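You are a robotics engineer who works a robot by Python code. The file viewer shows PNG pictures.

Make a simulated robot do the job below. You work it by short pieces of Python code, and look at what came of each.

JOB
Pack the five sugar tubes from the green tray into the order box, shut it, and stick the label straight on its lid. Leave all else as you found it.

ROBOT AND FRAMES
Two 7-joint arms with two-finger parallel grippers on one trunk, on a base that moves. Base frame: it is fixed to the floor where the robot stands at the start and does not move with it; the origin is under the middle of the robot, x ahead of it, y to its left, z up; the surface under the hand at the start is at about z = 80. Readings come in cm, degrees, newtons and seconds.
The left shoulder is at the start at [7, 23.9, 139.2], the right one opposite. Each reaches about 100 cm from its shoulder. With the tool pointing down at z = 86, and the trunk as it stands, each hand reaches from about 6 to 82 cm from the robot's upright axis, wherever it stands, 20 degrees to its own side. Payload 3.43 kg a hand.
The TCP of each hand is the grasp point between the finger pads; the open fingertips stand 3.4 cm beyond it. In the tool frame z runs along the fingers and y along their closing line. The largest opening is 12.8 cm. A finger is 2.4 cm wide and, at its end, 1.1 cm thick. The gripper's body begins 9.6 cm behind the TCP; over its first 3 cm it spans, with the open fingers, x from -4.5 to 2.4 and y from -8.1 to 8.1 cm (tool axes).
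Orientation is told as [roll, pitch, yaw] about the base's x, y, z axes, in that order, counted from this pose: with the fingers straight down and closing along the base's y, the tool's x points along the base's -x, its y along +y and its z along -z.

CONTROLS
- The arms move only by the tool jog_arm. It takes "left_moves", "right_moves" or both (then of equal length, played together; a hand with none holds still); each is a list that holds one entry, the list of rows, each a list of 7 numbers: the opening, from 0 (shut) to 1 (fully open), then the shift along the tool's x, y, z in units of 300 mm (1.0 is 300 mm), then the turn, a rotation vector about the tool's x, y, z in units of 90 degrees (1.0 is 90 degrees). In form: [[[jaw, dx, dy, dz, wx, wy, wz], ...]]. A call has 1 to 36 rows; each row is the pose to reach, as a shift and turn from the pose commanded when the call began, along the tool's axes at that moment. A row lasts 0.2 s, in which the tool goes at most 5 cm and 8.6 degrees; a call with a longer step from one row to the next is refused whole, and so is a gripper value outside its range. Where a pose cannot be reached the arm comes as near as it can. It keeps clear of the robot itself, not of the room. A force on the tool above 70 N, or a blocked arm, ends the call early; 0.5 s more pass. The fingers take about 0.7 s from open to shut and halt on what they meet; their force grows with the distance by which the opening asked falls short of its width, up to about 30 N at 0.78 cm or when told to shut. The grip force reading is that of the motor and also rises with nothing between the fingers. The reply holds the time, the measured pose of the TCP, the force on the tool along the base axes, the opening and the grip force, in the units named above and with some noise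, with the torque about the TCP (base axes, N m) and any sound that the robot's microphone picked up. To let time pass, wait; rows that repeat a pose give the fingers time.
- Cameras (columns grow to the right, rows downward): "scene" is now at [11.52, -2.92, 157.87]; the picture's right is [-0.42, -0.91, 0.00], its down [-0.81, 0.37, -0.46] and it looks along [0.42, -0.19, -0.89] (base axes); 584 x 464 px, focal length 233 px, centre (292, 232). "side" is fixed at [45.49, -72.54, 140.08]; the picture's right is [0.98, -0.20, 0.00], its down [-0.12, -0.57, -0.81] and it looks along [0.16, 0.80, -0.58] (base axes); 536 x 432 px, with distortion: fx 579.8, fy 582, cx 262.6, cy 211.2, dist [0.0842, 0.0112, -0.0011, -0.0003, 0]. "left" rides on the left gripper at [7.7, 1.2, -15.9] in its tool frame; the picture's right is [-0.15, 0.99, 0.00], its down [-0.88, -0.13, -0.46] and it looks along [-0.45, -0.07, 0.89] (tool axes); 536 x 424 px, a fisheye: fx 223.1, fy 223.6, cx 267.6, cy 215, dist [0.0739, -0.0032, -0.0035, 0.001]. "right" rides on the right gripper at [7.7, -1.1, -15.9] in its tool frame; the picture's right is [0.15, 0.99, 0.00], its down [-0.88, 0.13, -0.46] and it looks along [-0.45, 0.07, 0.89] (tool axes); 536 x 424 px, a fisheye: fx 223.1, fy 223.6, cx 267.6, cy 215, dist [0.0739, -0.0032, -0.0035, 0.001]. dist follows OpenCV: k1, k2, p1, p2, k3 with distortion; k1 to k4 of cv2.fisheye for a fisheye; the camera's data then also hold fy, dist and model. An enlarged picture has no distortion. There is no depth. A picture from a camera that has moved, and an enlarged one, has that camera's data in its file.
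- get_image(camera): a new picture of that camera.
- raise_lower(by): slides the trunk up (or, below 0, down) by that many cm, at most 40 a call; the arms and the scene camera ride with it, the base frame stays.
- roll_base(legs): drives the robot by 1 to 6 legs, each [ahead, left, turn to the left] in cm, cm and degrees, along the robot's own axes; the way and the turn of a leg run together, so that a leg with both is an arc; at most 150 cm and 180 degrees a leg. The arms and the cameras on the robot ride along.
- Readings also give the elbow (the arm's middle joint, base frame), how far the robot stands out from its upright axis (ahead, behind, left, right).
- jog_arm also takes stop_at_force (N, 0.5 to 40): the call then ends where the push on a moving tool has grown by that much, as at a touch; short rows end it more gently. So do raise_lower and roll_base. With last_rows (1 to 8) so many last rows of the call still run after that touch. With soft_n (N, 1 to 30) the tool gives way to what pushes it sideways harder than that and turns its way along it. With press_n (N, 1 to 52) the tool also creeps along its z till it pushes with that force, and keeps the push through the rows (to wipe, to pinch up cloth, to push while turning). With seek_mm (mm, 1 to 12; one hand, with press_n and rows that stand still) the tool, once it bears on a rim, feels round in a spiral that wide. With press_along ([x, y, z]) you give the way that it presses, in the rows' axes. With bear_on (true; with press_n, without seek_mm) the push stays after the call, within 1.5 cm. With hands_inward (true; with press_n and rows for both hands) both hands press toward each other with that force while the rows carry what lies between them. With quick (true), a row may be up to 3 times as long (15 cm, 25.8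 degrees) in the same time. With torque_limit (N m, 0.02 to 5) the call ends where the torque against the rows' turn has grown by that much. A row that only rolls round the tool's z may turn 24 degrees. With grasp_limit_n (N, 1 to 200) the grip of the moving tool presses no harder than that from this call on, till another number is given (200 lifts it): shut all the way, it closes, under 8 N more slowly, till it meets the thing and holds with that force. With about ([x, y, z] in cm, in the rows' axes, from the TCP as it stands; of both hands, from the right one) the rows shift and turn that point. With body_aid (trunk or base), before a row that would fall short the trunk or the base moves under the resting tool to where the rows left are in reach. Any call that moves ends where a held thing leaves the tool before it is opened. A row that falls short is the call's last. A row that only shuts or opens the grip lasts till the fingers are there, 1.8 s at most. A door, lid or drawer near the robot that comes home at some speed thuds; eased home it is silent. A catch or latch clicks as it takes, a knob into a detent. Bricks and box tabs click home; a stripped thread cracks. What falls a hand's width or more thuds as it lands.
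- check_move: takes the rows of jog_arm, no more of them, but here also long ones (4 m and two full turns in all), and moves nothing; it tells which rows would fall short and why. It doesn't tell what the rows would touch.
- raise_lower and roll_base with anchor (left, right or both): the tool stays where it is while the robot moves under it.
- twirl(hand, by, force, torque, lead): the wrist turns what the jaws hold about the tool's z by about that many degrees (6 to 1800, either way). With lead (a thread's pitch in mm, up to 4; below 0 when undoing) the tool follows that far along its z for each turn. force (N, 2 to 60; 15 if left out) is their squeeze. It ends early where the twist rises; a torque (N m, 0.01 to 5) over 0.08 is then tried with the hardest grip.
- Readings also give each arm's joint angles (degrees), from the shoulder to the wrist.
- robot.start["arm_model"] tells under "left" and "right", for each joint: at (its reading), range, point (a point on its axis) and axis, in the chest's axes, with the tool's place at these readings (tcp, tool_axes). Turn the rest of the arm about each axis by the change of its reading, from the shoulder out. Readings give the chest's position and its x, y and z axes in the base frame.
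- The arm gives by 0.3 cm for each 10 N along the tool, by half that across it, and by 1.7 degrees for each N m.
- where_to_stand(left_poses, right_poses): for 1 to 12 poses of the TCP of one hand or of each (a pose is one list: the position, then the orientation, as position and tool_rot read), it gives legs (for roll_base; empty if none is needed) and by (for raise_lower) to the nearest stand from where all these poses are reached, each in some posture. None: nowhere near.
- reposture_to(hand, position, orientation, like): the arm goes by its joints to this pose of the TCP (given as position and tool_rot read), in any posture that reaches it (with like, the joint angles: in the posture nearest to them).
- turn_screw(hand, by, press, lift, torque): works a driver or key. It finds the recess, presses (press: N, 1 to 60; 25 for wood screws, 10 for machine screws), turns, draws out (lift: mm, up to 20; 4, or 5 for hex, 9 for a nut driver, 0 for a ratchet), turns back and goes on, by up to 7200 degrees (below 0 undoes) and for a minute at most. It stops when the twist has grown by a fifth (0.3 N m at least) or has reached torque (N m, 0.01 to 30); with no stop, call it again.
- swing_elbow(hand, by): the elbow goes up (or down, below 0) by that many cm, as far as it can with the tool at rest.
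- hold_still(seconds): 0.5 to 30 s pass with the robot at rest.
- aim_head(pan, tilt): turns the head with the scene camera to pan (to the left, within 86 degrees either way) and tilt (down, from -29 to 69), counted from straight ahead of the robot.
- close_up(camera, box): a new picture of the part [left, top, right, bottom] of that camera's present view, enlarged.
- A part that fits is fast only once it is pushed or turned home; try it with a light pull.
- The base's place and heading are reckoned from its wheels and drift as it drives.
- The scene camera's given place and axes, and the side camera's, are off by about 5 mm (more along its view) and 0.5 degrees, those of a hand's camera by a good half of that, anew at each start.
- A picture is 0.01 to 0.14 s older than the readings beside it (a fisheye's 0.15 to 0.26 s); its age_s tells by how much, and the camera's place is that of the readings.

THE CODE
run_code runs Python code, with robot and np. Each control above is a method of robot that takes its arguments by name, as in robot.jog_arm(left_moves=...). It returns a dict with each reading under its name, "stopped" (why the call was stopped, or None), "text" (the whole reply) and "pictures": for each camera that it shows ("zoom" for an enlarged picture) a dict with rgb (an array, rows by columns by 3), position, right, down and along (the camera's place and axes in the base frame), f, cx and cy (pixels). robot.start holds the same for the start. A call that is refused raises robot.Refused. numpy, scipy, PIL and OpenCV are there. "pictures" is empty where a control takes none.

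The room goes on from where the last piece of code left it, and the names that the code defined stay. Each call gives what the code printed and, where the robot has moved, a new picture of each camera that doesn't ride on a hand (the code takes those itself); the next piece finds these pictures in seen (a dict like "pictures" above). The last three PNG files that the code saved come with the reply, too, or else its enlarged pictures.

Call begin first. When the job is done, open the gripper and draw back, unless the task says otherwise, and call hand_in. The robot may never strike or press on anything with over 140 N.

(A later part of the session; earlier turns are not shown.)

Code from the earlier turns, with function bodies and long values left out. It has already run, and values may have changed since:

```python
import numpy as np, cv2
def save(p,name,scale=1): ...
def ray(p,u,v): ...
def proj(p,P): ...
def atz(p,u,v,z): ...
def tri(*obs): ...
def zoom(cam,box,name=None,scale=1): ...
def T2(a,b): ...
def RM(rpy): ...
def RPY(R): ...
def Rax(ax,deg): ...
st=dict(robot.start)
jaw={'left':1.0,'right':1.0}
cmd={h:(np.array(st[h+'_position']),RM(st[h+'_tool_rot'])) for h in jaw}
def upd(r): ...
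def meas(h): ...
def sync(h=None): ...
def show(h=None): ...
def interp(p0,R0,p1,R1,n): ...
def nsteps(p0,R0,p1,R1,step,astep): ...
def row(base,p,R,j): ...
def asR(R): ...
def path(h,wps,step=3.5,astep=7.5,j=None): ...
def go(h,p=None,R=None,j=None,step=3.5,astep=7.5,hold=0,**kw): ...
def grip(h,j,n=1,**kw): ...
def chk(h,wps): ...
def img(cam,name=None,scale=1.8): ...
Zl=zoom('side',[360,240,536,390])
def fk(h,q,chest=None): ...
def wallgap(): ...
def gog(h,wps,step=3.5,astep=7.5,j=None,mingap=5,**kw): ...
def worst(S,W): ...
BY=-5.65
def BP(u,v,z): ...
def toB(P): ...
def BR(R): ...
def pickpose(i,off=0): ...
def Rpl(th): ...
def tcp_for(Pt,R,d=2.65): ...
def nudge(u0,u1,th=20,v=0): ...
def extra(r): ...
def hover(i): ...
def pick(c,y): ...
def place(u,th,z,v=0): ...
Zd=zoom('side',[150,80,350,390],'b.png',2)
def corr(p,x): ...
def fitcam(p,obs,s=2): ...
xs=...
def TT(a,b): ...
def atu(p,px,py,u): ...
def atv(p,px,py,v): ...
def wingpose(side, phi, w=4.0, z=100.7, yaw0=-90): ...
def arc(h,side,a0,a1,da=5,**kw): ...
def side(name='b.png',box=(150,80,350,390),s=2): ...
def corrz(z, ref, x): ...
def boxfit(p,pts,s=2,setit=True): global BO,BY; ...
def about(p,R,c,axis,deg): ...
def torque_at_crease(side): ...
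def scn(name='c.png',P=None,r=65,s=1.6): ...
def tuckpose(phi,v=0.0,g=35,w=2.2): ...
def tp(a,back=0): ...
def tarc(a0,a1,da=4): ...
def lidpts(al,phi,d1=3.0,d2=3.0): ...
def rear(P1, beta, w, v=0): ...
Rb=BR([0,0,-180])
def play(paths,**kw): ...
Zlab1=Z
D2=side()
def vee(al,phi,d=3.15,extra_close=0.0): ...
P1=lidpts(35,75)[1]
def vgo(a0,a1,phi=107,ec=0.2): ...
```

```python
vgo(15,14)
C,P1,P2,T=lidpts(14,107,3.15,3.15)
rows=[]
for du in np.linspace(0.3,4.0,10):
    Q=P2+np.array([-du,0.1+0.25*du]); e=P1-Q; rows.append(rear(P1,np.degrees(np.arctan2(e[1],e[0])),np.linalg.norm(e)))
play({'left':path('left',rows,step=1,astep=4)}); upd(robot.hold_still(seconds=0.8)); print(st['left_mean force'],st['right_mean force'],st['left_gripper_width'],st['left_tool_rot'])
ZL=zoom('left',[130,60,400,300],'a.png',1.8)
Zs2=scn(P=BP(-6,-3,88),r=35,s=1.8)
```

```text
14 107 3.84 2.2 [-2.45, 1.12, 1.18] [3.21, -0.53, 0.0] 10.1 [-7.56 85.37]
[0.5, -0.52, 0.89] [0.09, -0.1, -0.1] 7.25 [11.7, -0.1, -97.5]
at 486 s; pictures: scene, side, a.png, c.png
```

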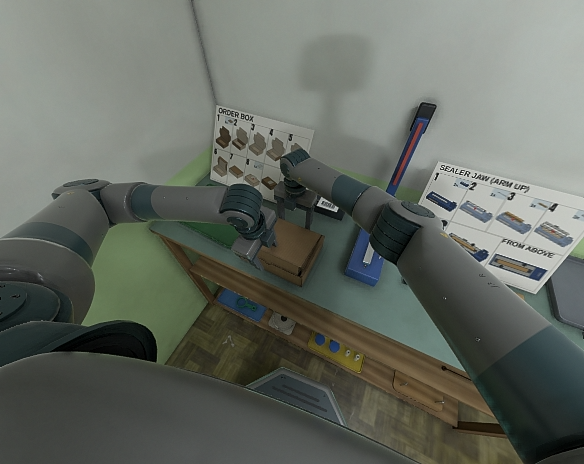

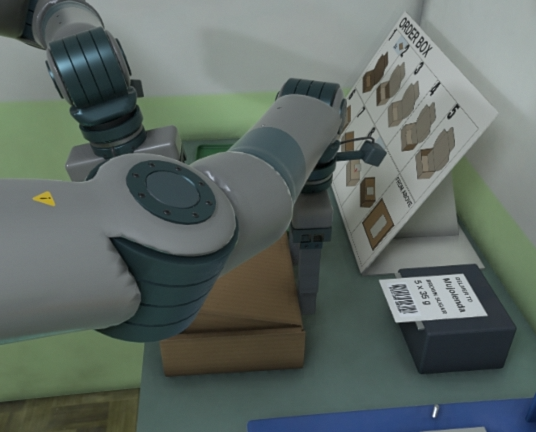

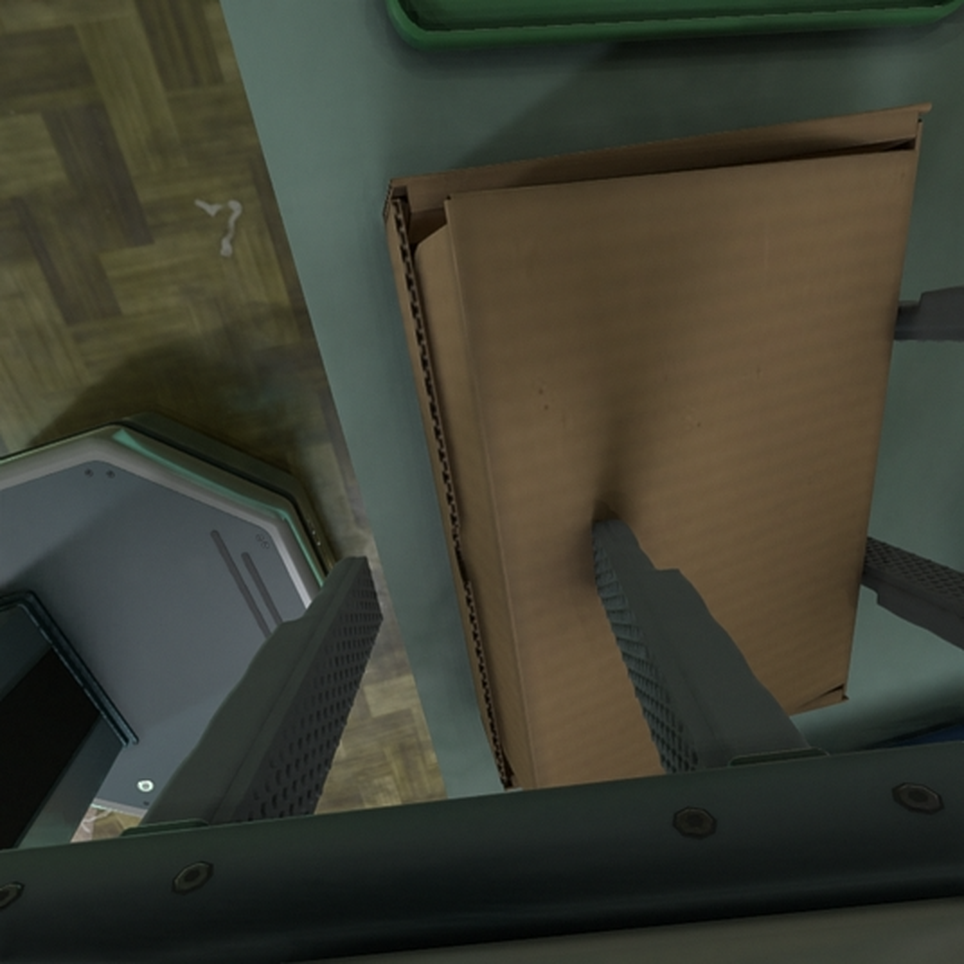

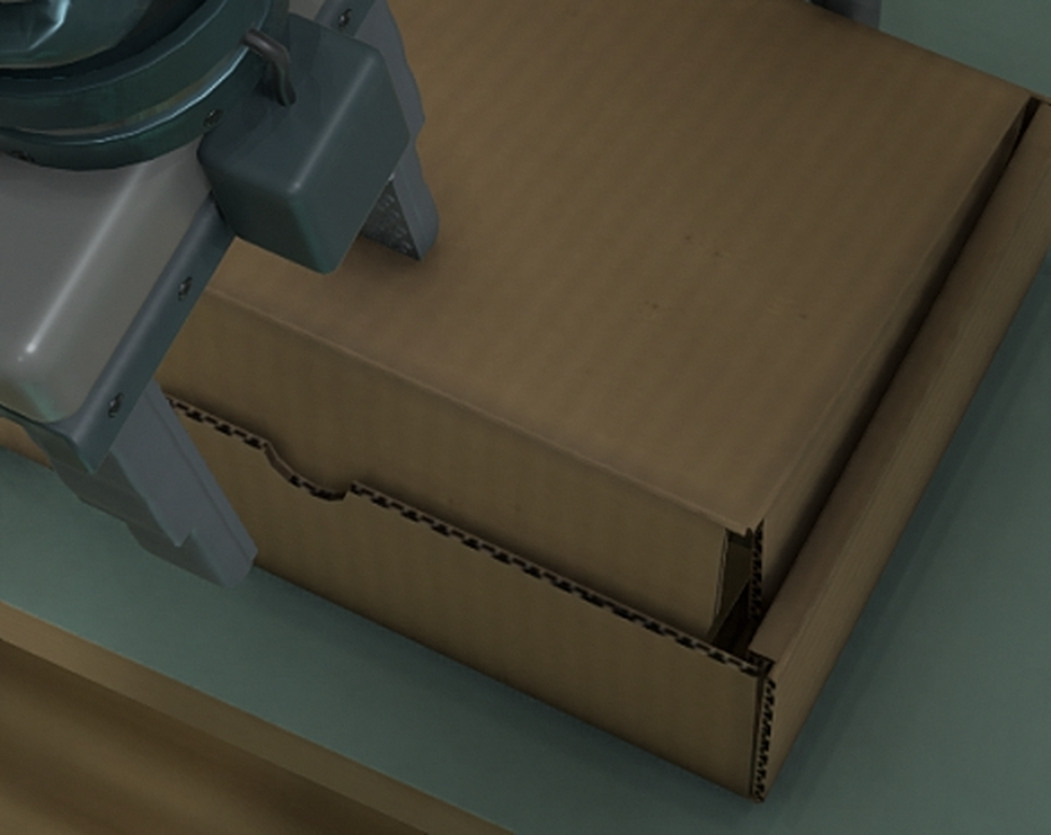

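```python
w=jaw['left']*12.8
for a0,a1 in [(14,9),(9,4),(4,1.5)]:
    r=play({'left':[rear(lidpts(a,90,3.15)[1],11.7,w) for a in np.linspace(a0,a1,7)[1:]]},stop_at_force=15); upd(robot.hold_still(seconds=0.8))
    p,R=meas('left'); print(a1,st['left_mean force'],st['right_mean force'],toB(p+R@np.array([0,w/2,3.4])))
    if r['stopped']: break
ZL=zoom('left',[130,60,400,300],'a.png',1.8)
Zs2=scn(P=BP(-6,-3,88),r=35,s=1.8)
```

```text
9 [0.1, 0.62, 1.51] [0.03, -0.55, 0.09] [-5.06  0.13 89.06]
4 [-0.4, 0.48, 0.92] [0.45, -0.36, -0.14] [-5.29  0.03 87.76]
1.5 [0.4, 0.13, 0.87] [0.02, 0.16, 0.16] [-5.3   0.07 87.23]
at 493 s; pictures: scene, side, a.png, c.png
```

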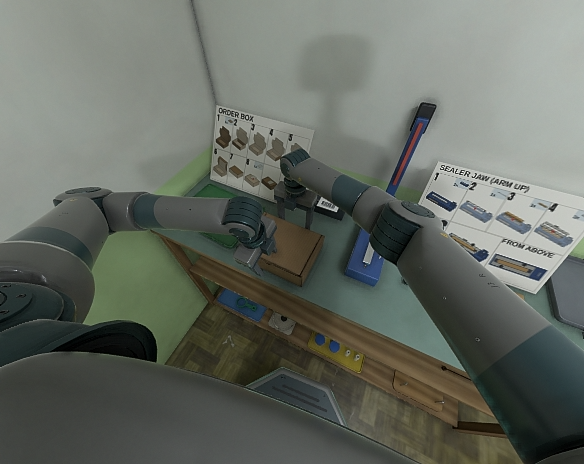

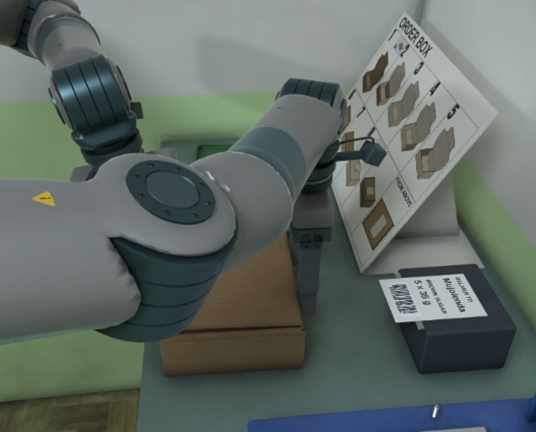

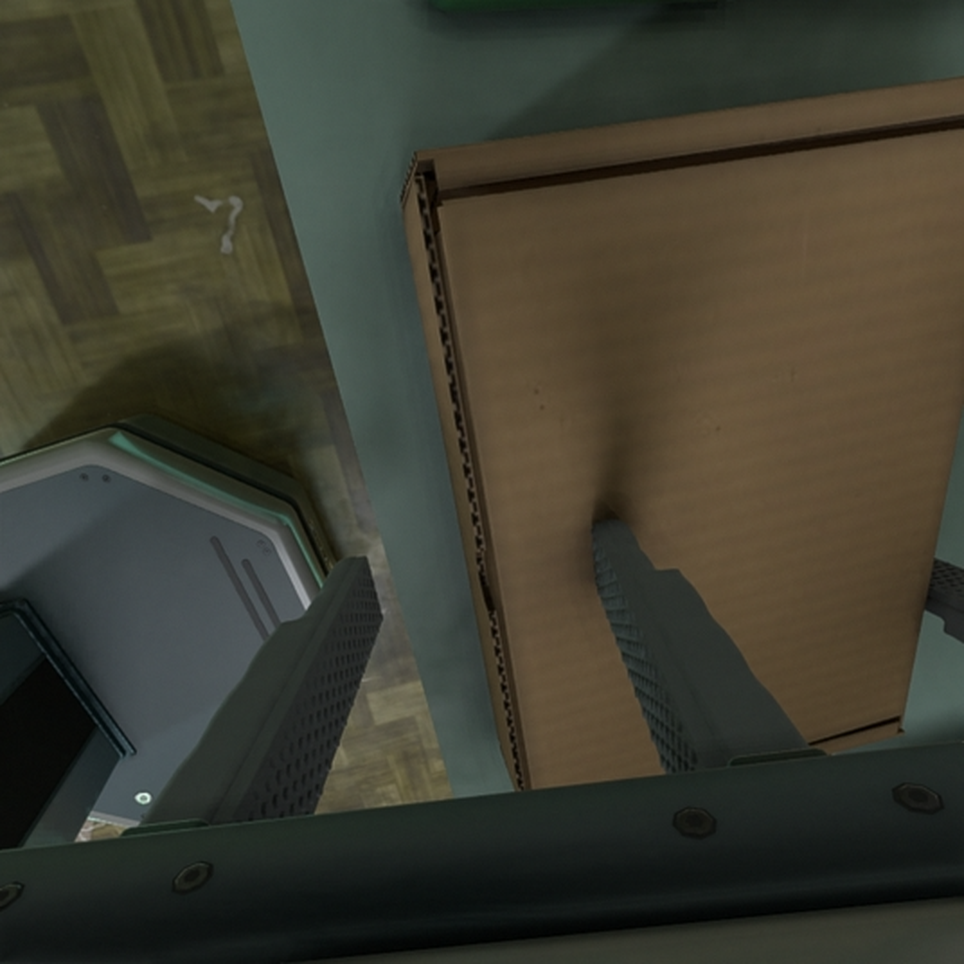

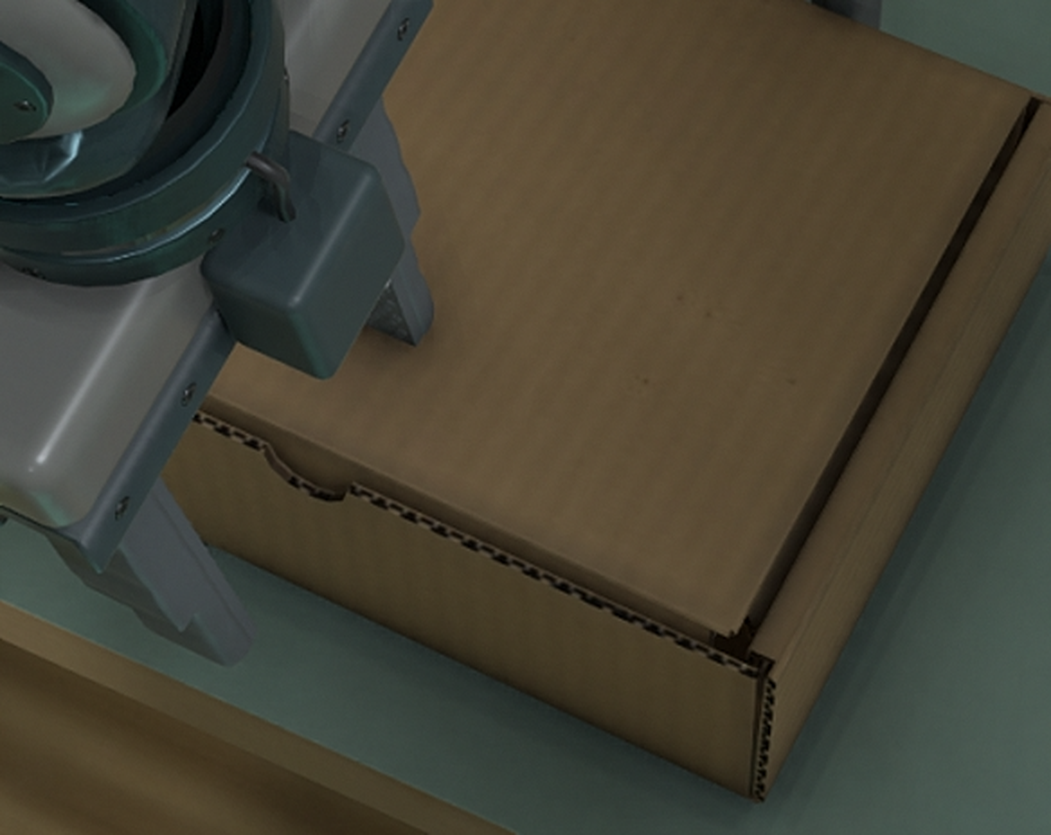

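```python
for k in range(6):
    r=go('left',cmd['left'][0]+[0,0,-0.22],step=0.11,stop_at_force=8); r2=upd(robot.hold_still(seconds=0.8)); extra(r2)
    p,R=meas('left'); print(st['left_mean force'],toB(p+R@np.array([0,w/2,3.4])))
    if r['stopped'] or st['left_mean force'][2]>6: break
ZL=zoom('left',[130,60,400,300],'a.png',1.8)
Zs2=scn(P=BP(-6,-3,88),r=35,s=1.8)
```

```text
[-0.35, 0.42, 0.73] [-5.22  0.08 87.09]
[-0.27, -0.64, 0.73] [-5.15  0.01 86.85]
[-0.36, 0.62, 0.9] [-5.15  0.07 86.76]
[-0.35, -1.09, 1.83] [-5.13  0.08 86.37]
[-1.14, -1.27, 6.59] [-5.21  0.05 86.35]
at 501 s; pictures: scene, side, a.png, c.png
```

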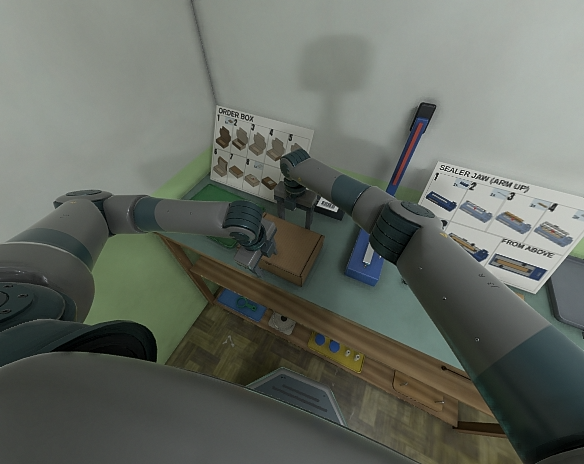

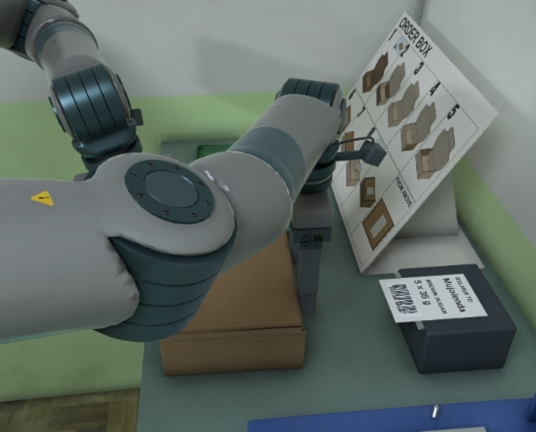

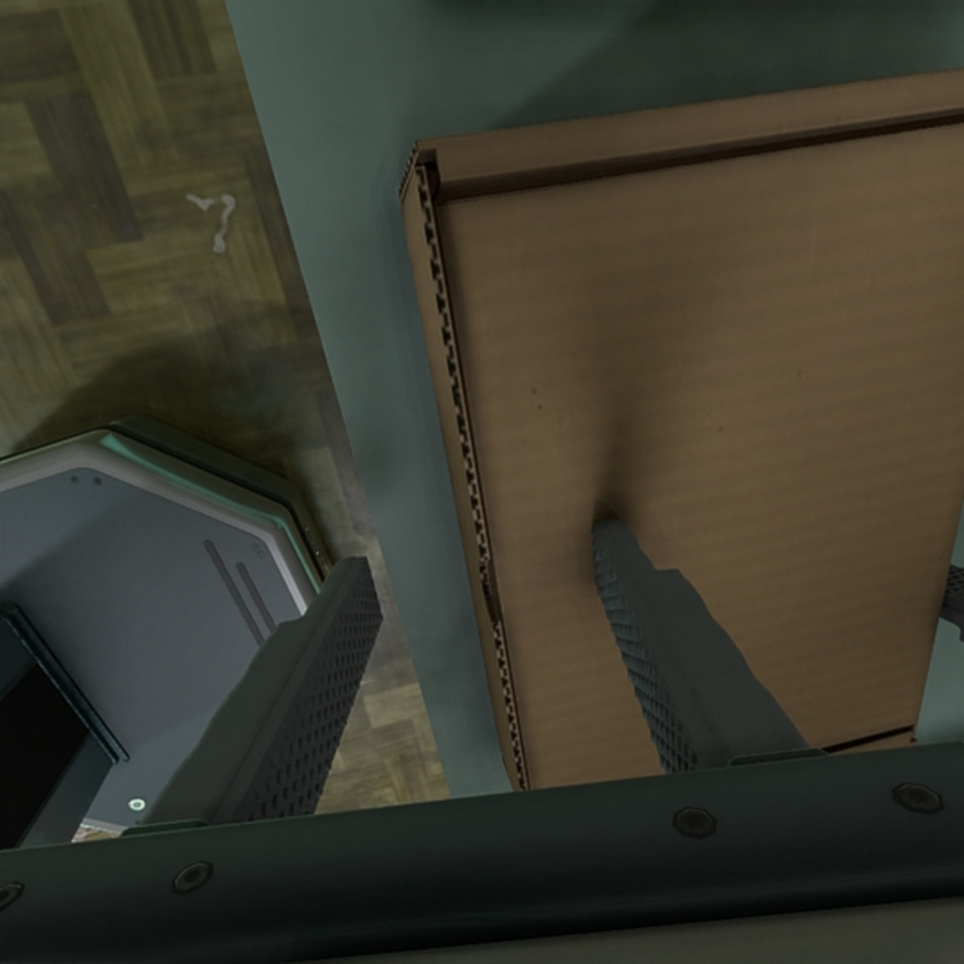

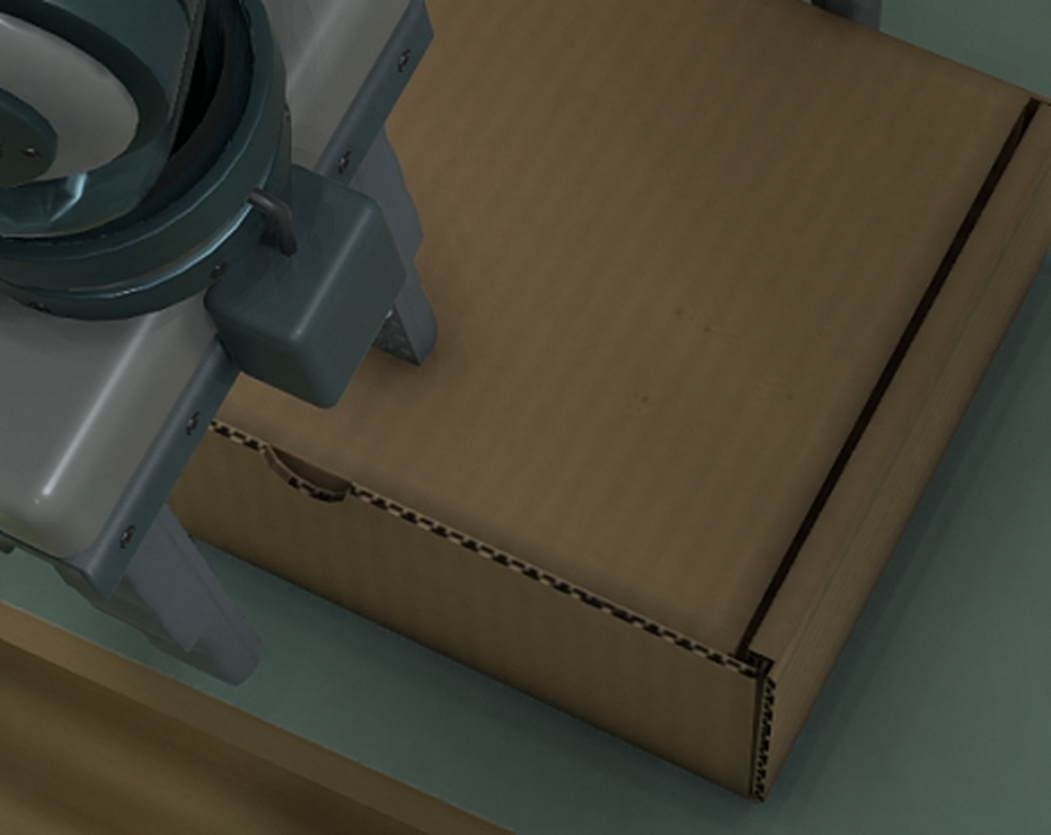

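```python
r=go('left',cmd['left'][0]+[0,0,-0.2],step=0.1); r2=upd(robot.hold_still(seconds=3)); extra(r2); print(st['left_mean force'],toB(meas('left')[0]+meas('left')[1]@np.array([0,w/2,3.4])))
for k in range(4):
    go('left',cmd['left'][0]+[0,0,0.4],step=0.2); r2=upd(robot.hold_still(seconds=1)); extra(r2)
    p,R=meas('left'); print(st['left_mean force'],toB(p+R@np.array([0,w/2,3.4])))
go('left',cmd['left'][0]+[0,0,5],step=1.5); upd(robot.hold_still(seconds=2))
ZL=zoom('left',[130,60,400,300],'a.png',1.8)
Zs2=scn(P=BP(-6,-3,88),r=35,s=1.8)
```

```text
[-1.9, -0.89, 9.18] [-5.21  0.05 86.34]
[-0.21, -0.87, 1.43] [-5.21  0.09 86.37]
[-0.04, 0.42, -0.29] [-5.09 -0.08 86.75]
[0.17, -0.13, 0.01] [-5.3  -0.   87.03]
[-0.11, 0.32, -0.21] [-5.15 -0.04 87.49]
at 515 s; pictures: scene, side, a.png, c.png
```

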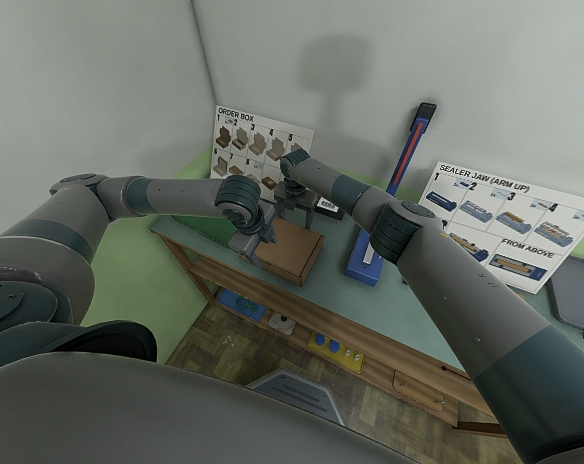

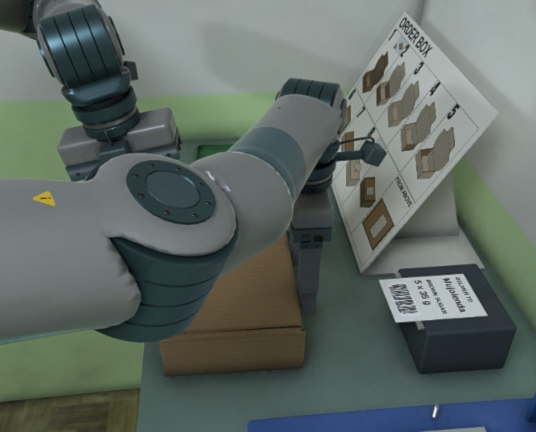

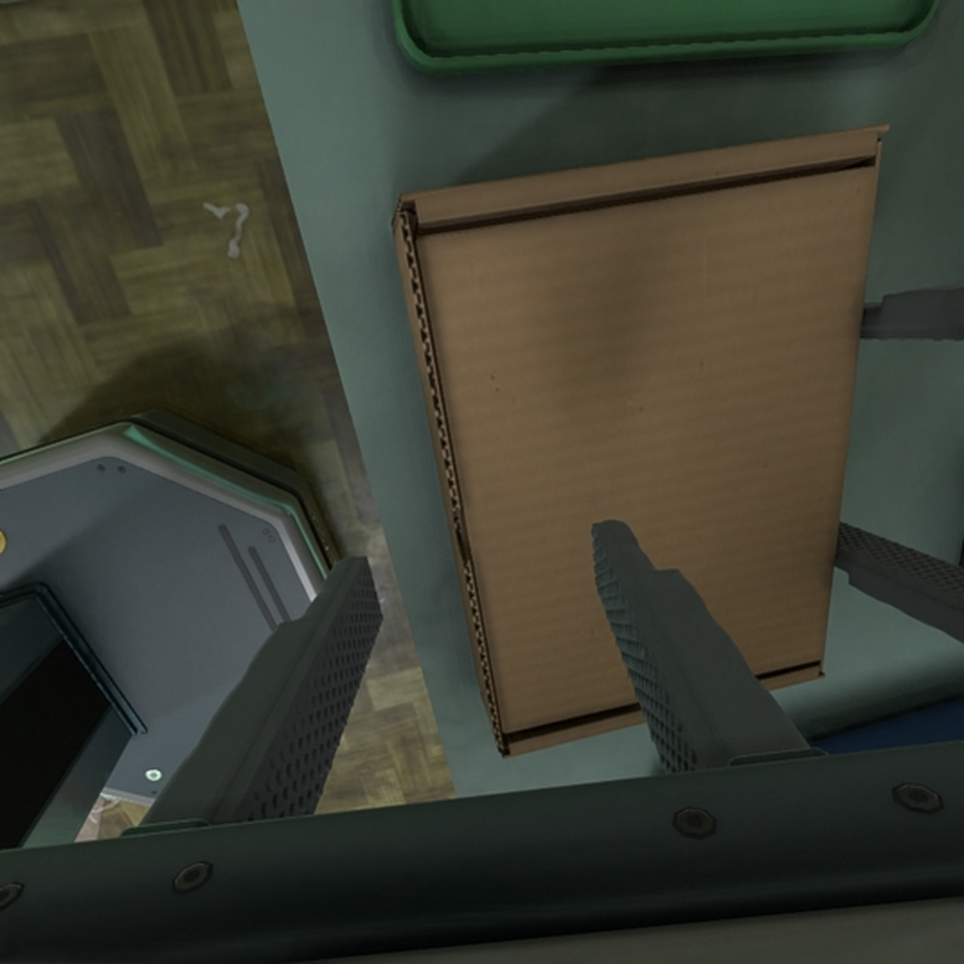

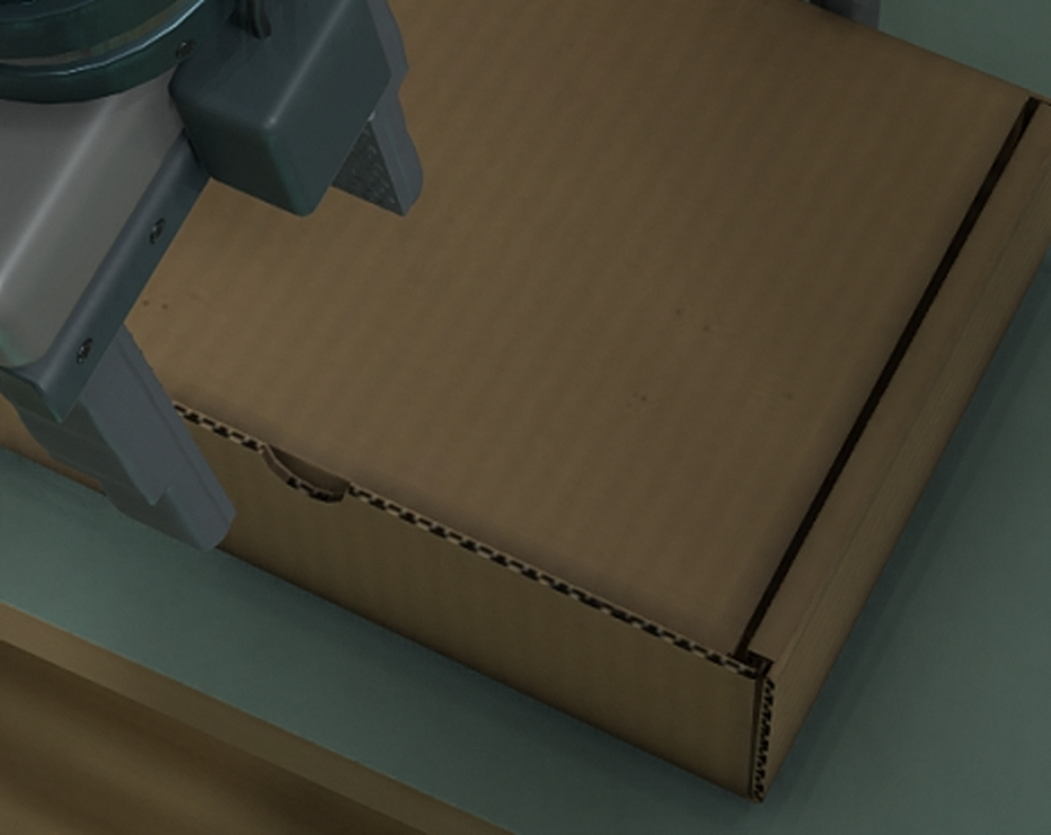

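```python
go('right',BP(11.2,0,86.8),step=0.6)
gog('right',[(BP(11.5,-1,95),Rb),(BP(13,-7,96),Rb)],step=2.5); upd(robot.hold_still(seconds=0.7)); show('right')
Za=zoom('right',[170,0,370,220],'a.png',2)
gog('right',[(BP(13,-11,97),BR([0,0,-150])),(BP(14,-13,97),BR([0,0,-95]))],step=2.5); upd(robot.hold_still(seconds=0.7)); show('right')
cx=proj(img('right'),BP(24,-8.4,88.3)); print(cx)
Zb=zoom('right',[cx[0]-80,cx[1]-80,cx[0]+80,cx[1]+80],'c.png',2)
```

```text
right p [64.75, -21.16, 95.9] r [0.5, -0.1, 172.6] F [0.3, 0.7, 0.2] w 8.94 g 0.1 q [74.6, -4.4, -79.9, 61.9, -109.0, 92.7, 71.9]
right p [64.91, -27.37, 96.88] r [-0.2, -0.6, -102.3] F [0.7, 0.6, 0.6] w 8.94 g 0.1 q [77.8, 4.3, -84.8, 70.9, -103.0, 90.4, -11.5]
[358.64 143.87]
at 522 s; pictures: scene, side, a.png, c.png
```

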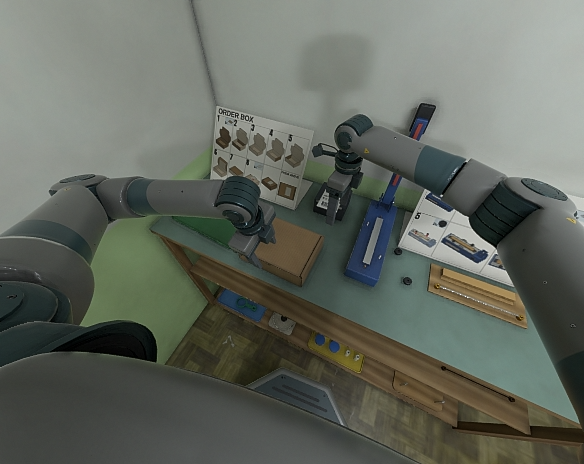

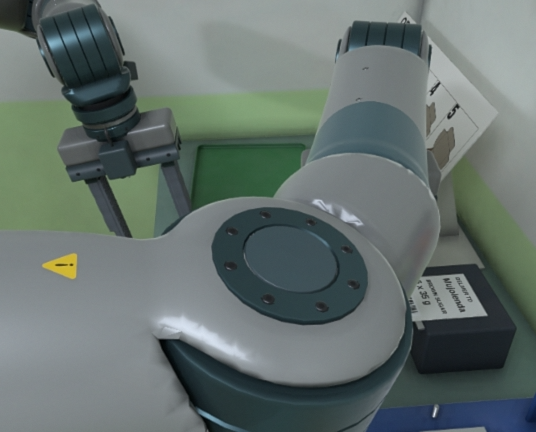

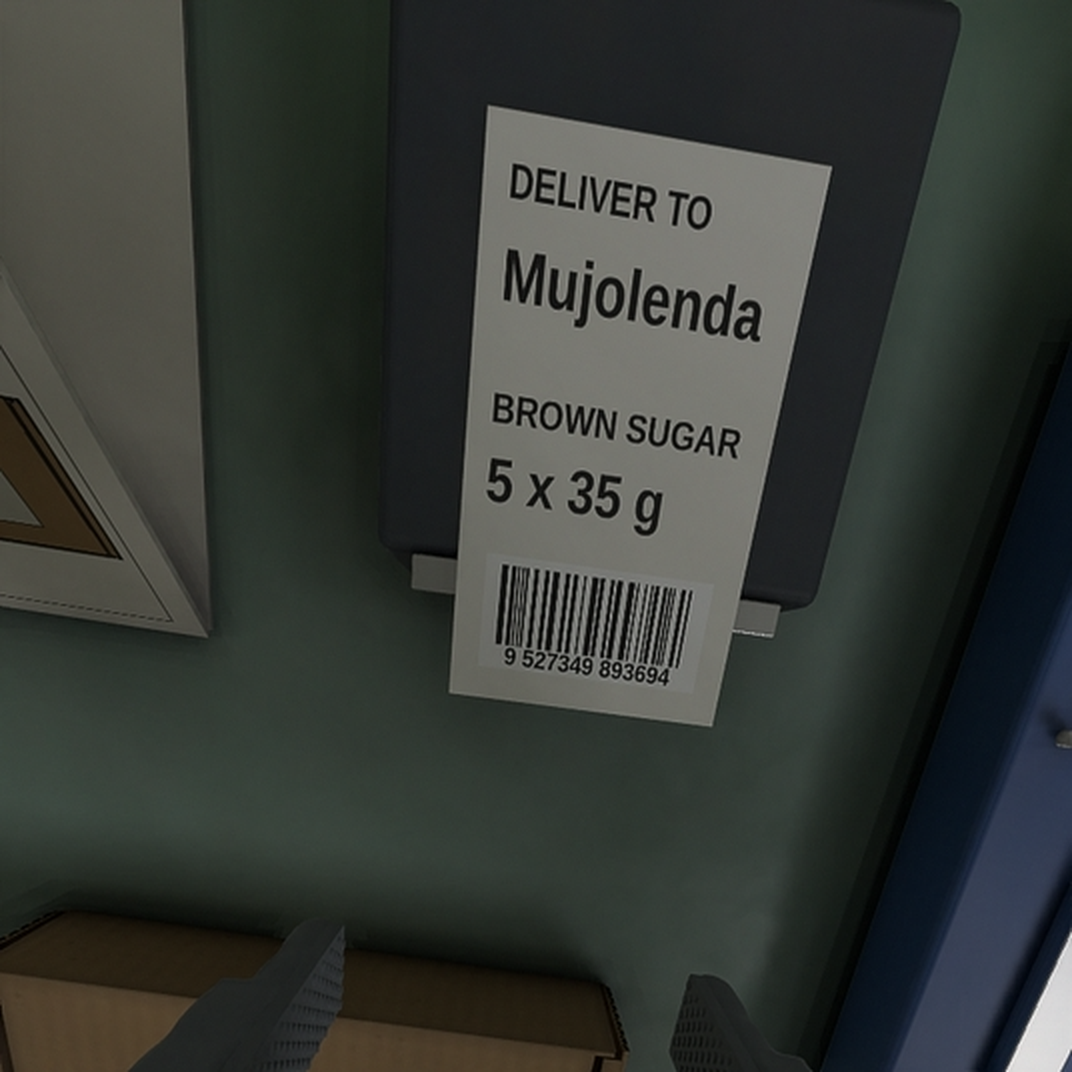

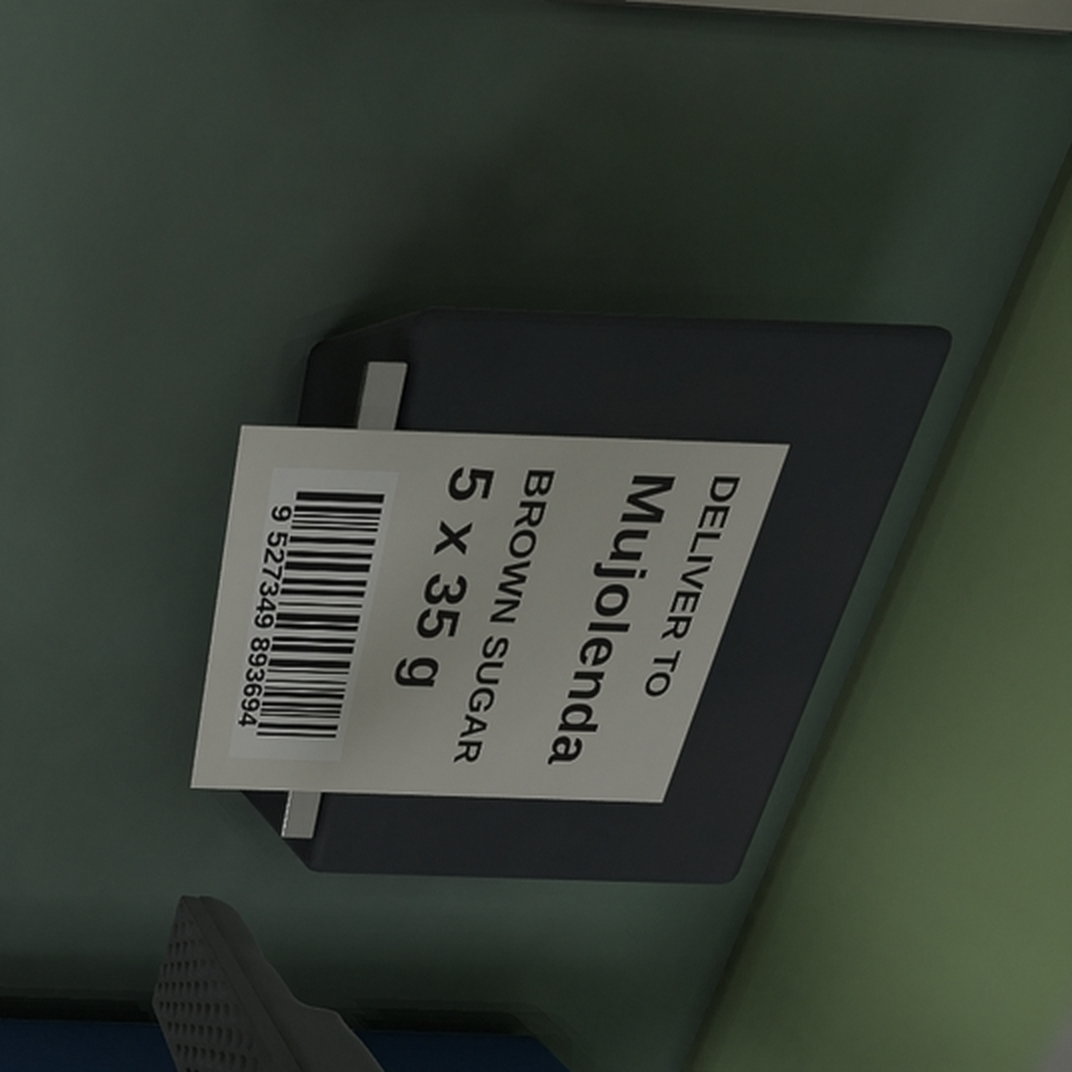

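```python
pa=dict(NL=(449,693),NR=(713,727),FL=(488,105),FR=(832,167),pl=(412,589),pr=(774,636)); pb=dict(NL=(241,425),NR=(190,787),FL=(790,445),FR=(663,802),pl=(369,362),pr=(283,837))
LB={}
for k in pa:
    X,e=tri((Za,pa[k][0]/2,pa[k][1]/2),(Zb,pb[k][0]/2,pb[k][1]/2)); LB[k]=X; print(k,X,e,toB(X))
Sl=corrz(Zl,Zd,xs)
for k,(u,v) in dict(NL=(122,175),NR=(193,359),FR=(588,326),FL=(486,147)).items():
    print(k,tri((Za,pa[k][0]/2,pa[k][1]/2),(Zb,pb[k][0]/2,pb[k][1]/2),(Sl,u/1.5,v/1.5)))
print(tri((Zlab1,629/1.8,245/1.8),(Zb,241/2,425/2)),tri((Zlab1,851/1.8,274/1.8),(Zb,190/2,787/2)))
gog('right',[(BP(5,-22,101),BR([0,0,-70])),([44,-52,97],[0,0,-20]),([36,-64,92],[0,0,0])],j=0.0,step=3); show('right')
D2=side(box=(140,150,536,400))
```

```text
NL [ 71.76 -19.14  87.53] [0.13, 0.13] [19.67 -4.13 87.53]
NR [ 70.98 -26.94  87.39] [0.1, 0.1] [ 19.9  -11.97  87.39]
FL [ 83.41 -20.33  87.51] [0.14, 0.14] [31.37 -3.81 87.51]
FR [ 82.72 -28.13  87.32] [0.12, 0.12] [ 31.7  -11.63  87.32]
pl [ 74.32 -18.2   87.53] [0.13, 0.13] [22.09 -2.87 87.53]
pr [ 73.38 -28.39  87.35] [0.12, 0.12] [ 22.47 -13.09  87.35]
NL (array([ 71.76, -19.14,  87.38]), [0.13, 0.13, 0.02])
NR (array([ 70.93, -26.91,  87.44]), [0.11, 0.12, 0.09])
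FR (array([ 82.52, -28.05,  87.5 ]), [0.17, 0.15, 0.19])
FL (array([ 83.36, -20.32,  87.46]), [0.17, 0.15, 0.15])
(array([ 71.83, -19.31,  87.26]), [0.06, 0.06]) (array([ 71.04, -27.1 ,  87.39]), [0.08, 0.08])
right p [35.92, -64.06, 92.31] r [-0.1, 0.3, -0.3] F [-0.2, 0.5, 0.5] w 0.0 g 8.5 q [69.1, 67.2, -95.8, 139.3, -114.5, 80.4, -105.1]
at 527 s; pictures: scene, side, b.png
```

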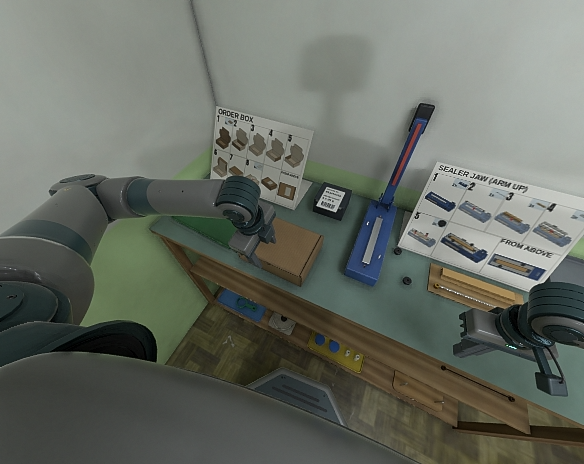

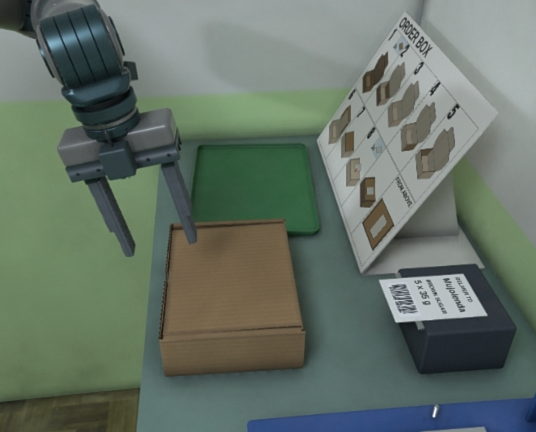

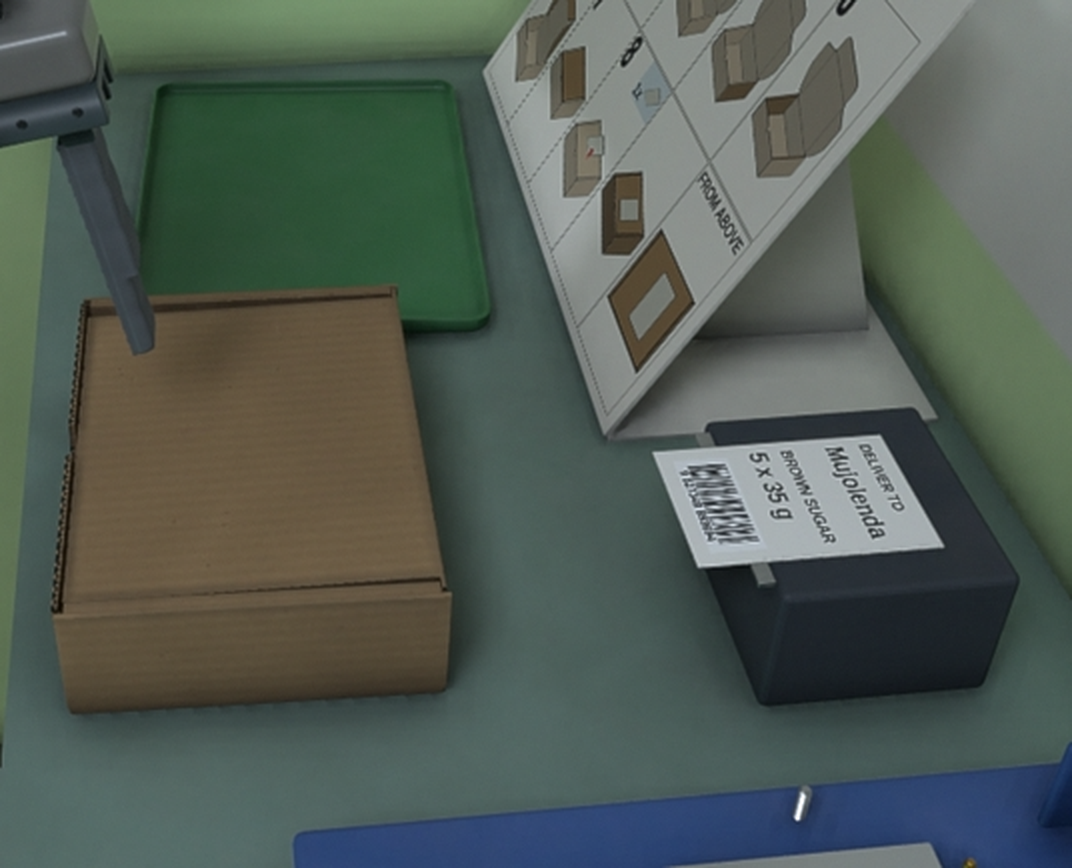

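```python
LE=np.array([71.37,-23.04,87.45]); LY=-5.8
def labpose(du,dz=0,tau=30,dv=0):
    R=Rax([0,0,1],LY)@Rax([0,1,0],-(90-tau))@RM([0,0,-90])
    return tcp_for(LE+Rax([0,0,1],LY)@np.array([du,dv,dz]),R,3.4),R
w_=[(BP(-1,-2,97),Rpl(30)),labpose(-8,8),labpose(-4,4)]
def chkf(h,wps,step=4,astep=8):
    pa=path(h,wps,step,astep)
    while len(pa)>36: step*=1.2; astep*=1.2; pa=path(h,wps,step,astep)
    print(len(pa),robot.check_move(**{h+'_moves':[[row(cmd[h],*x) for x in pa]]})['text'])
def plpose(u,z,tau,v=0,dyaw=0):
    R=Rax([0,0,1],BY+dyaw)@Rax([0,1,0],-(90-tau))@RM([0,0,-90]); return tcp_for(BP(u,v,z),R,3.4),R
chkf('left',w_+[labpose(2),labpose(0,6),plpose(-3.8,95,20),plpose(-3.8,88.5,10)])
gog('left',w_,j=3/12.8,step=2.5,astep=6); upd(robot.hold_still(seconds=0.7)); show('left'); print(wallgap(),st['left_elbow'])
ZL=zoom('left',[170,110,370,310],'a.png',1.8)
D2=side(box=(230,180,500,400))
```

```text
22 every row is in reach
left p [64.56, -22.2, 93.11] r [59.9, 0.1, -95.9] F [0.2, -0.3, -0.3] w 3.04 g 0.1 q [47.9, 33.8, -78.7, 115.9, -5.0, -75.7, -11.6]
20.59875 [34.25, 12.39, 105.42]
at 535 s; pictures: scene, side, a.png, b.png
```

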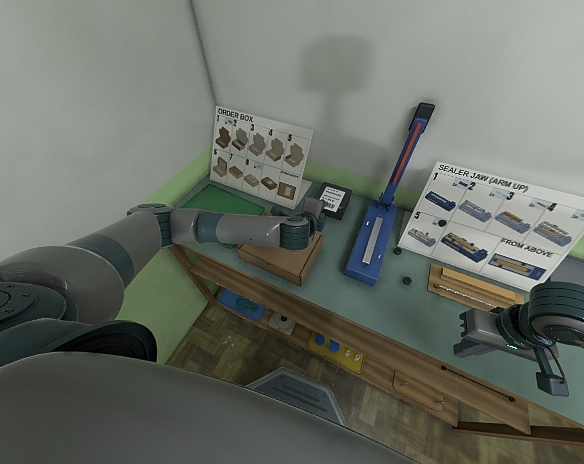

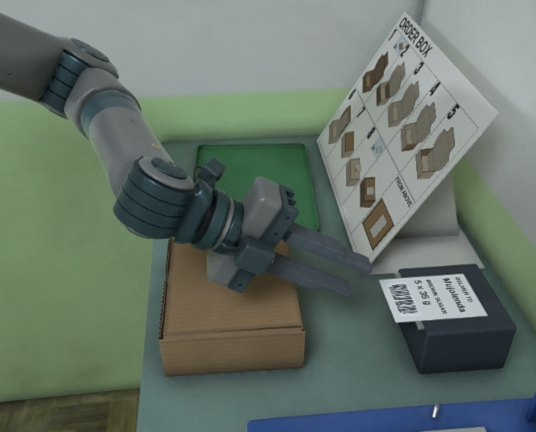

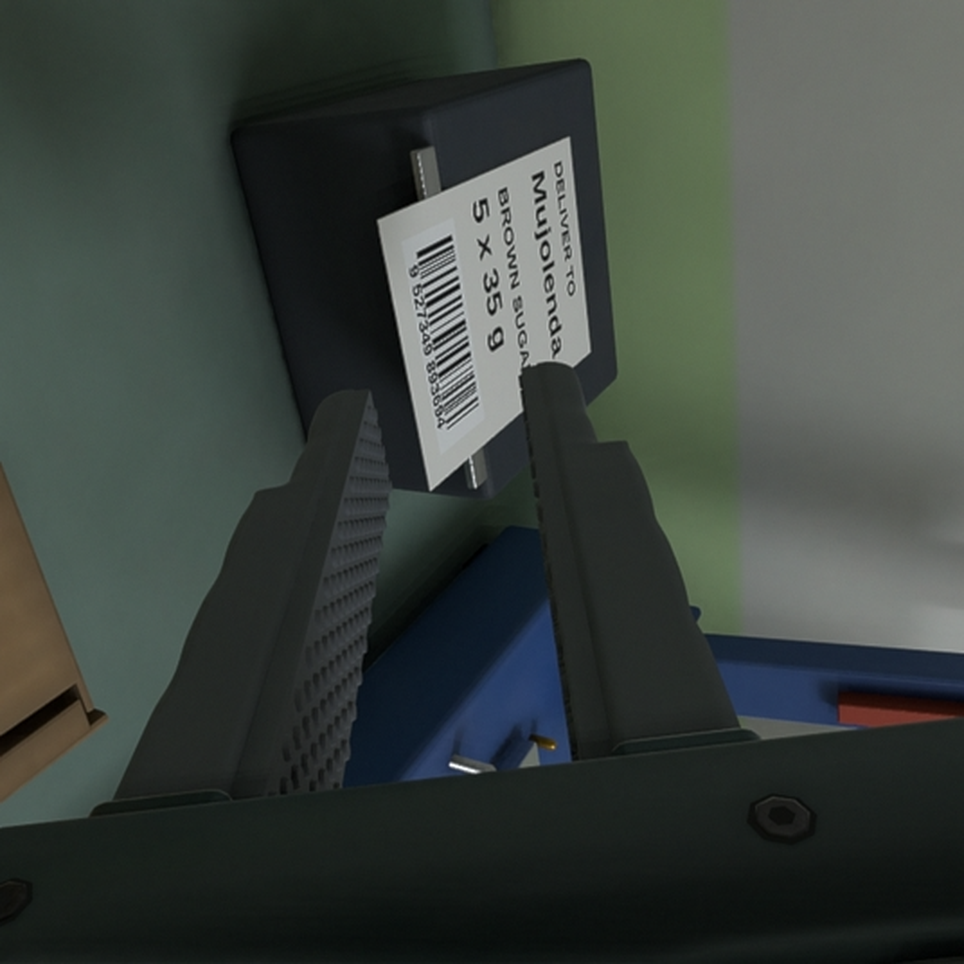

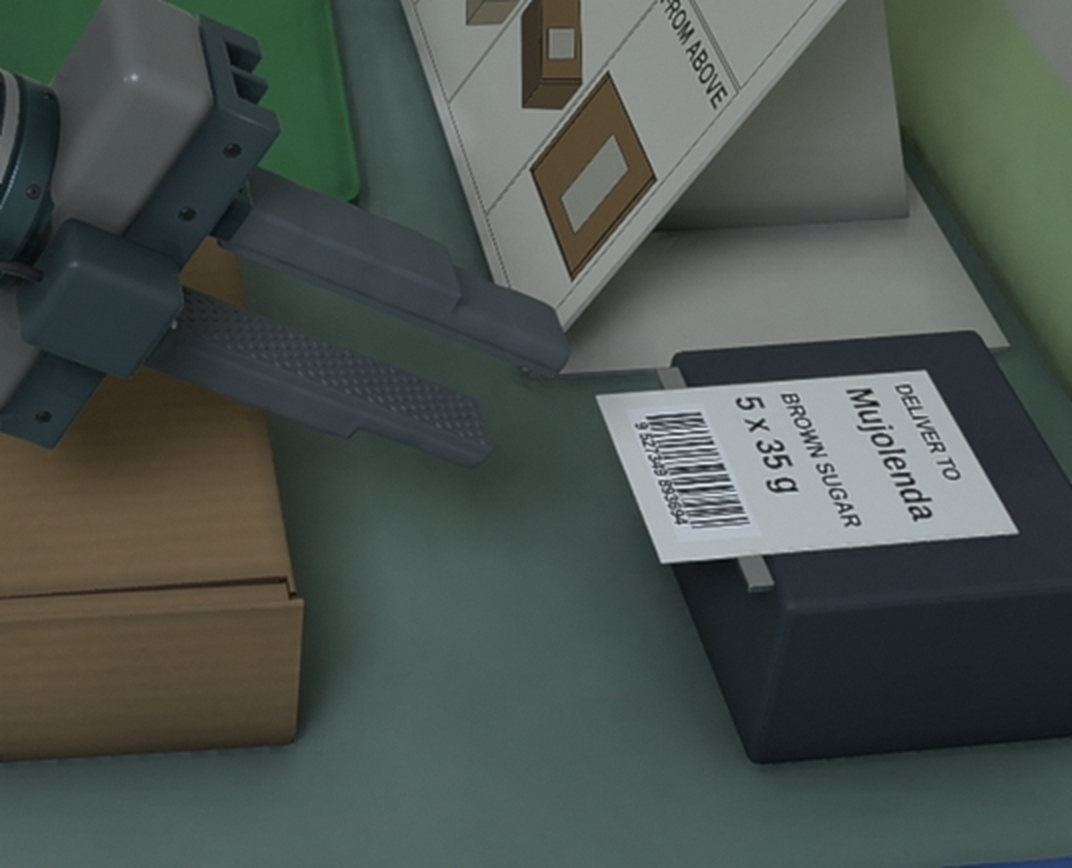

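```python
for k,uv in dict(NL=(377,218),NR=(429,490),FL=(570,137),FR=(591,351)).items():
    print(k,tri((Za,pa[k][0]/2,pa[k][1]/2),(Zb,pb[k][0]/2,pb[k][1]/2),(ZL,(uv[0]+10)/1.8,uv[1]/1.8)))
r=go('left',*labpose(-2.5,0.6),step=0.8,stop_at_force=3); show('left')
if not r['stopped']: r=go('left',*labpose(1.9,0.05),step=0.5,stop_at_force=3)
upd(robot.hold_still(seconds=0.7)); show('left'); print(st['left_mean force'])
ZL=zoom('left',[170,110,370,310],'a.png',1.8)
D2=side(box=(230,180,500,400))
```

```text
NL (array([ 71.74, -19.18,  87.53]), [0.17, 0.1, 0.07])
NR (array([ 70.97, -26.89,  87.56]), [0.1, 0.11, 0.01])
FL (array([ 83.36, -20.36,  87.58]), [0.18, 0.11, 0.07])
FR (array([ 82.56, -28.03,  87.62]), [0.12, 0.13, 0.02])
left p [65.92, -22.39, 89.7] r [59.9, 0.1, -95.9] F [0.0, -0.9, 0.1] w 3.04 g 0.1 q [46.7, 32.5, -80.0, 109.9, -7.4, -70.9, -9.6]
left p [70.27, -22.78, 89.14] r [60.0, 0.1, -95.8] F [0.1, -0.5, 0.2] w 3.04 g 0.1 q [48.7, 30.0, -78.9, 101.8, -5.3, -65.5, -10.8]
[0.21, -0.02, 0.27]
at 540 s; pictures: scene, side, a.png, b.png
```

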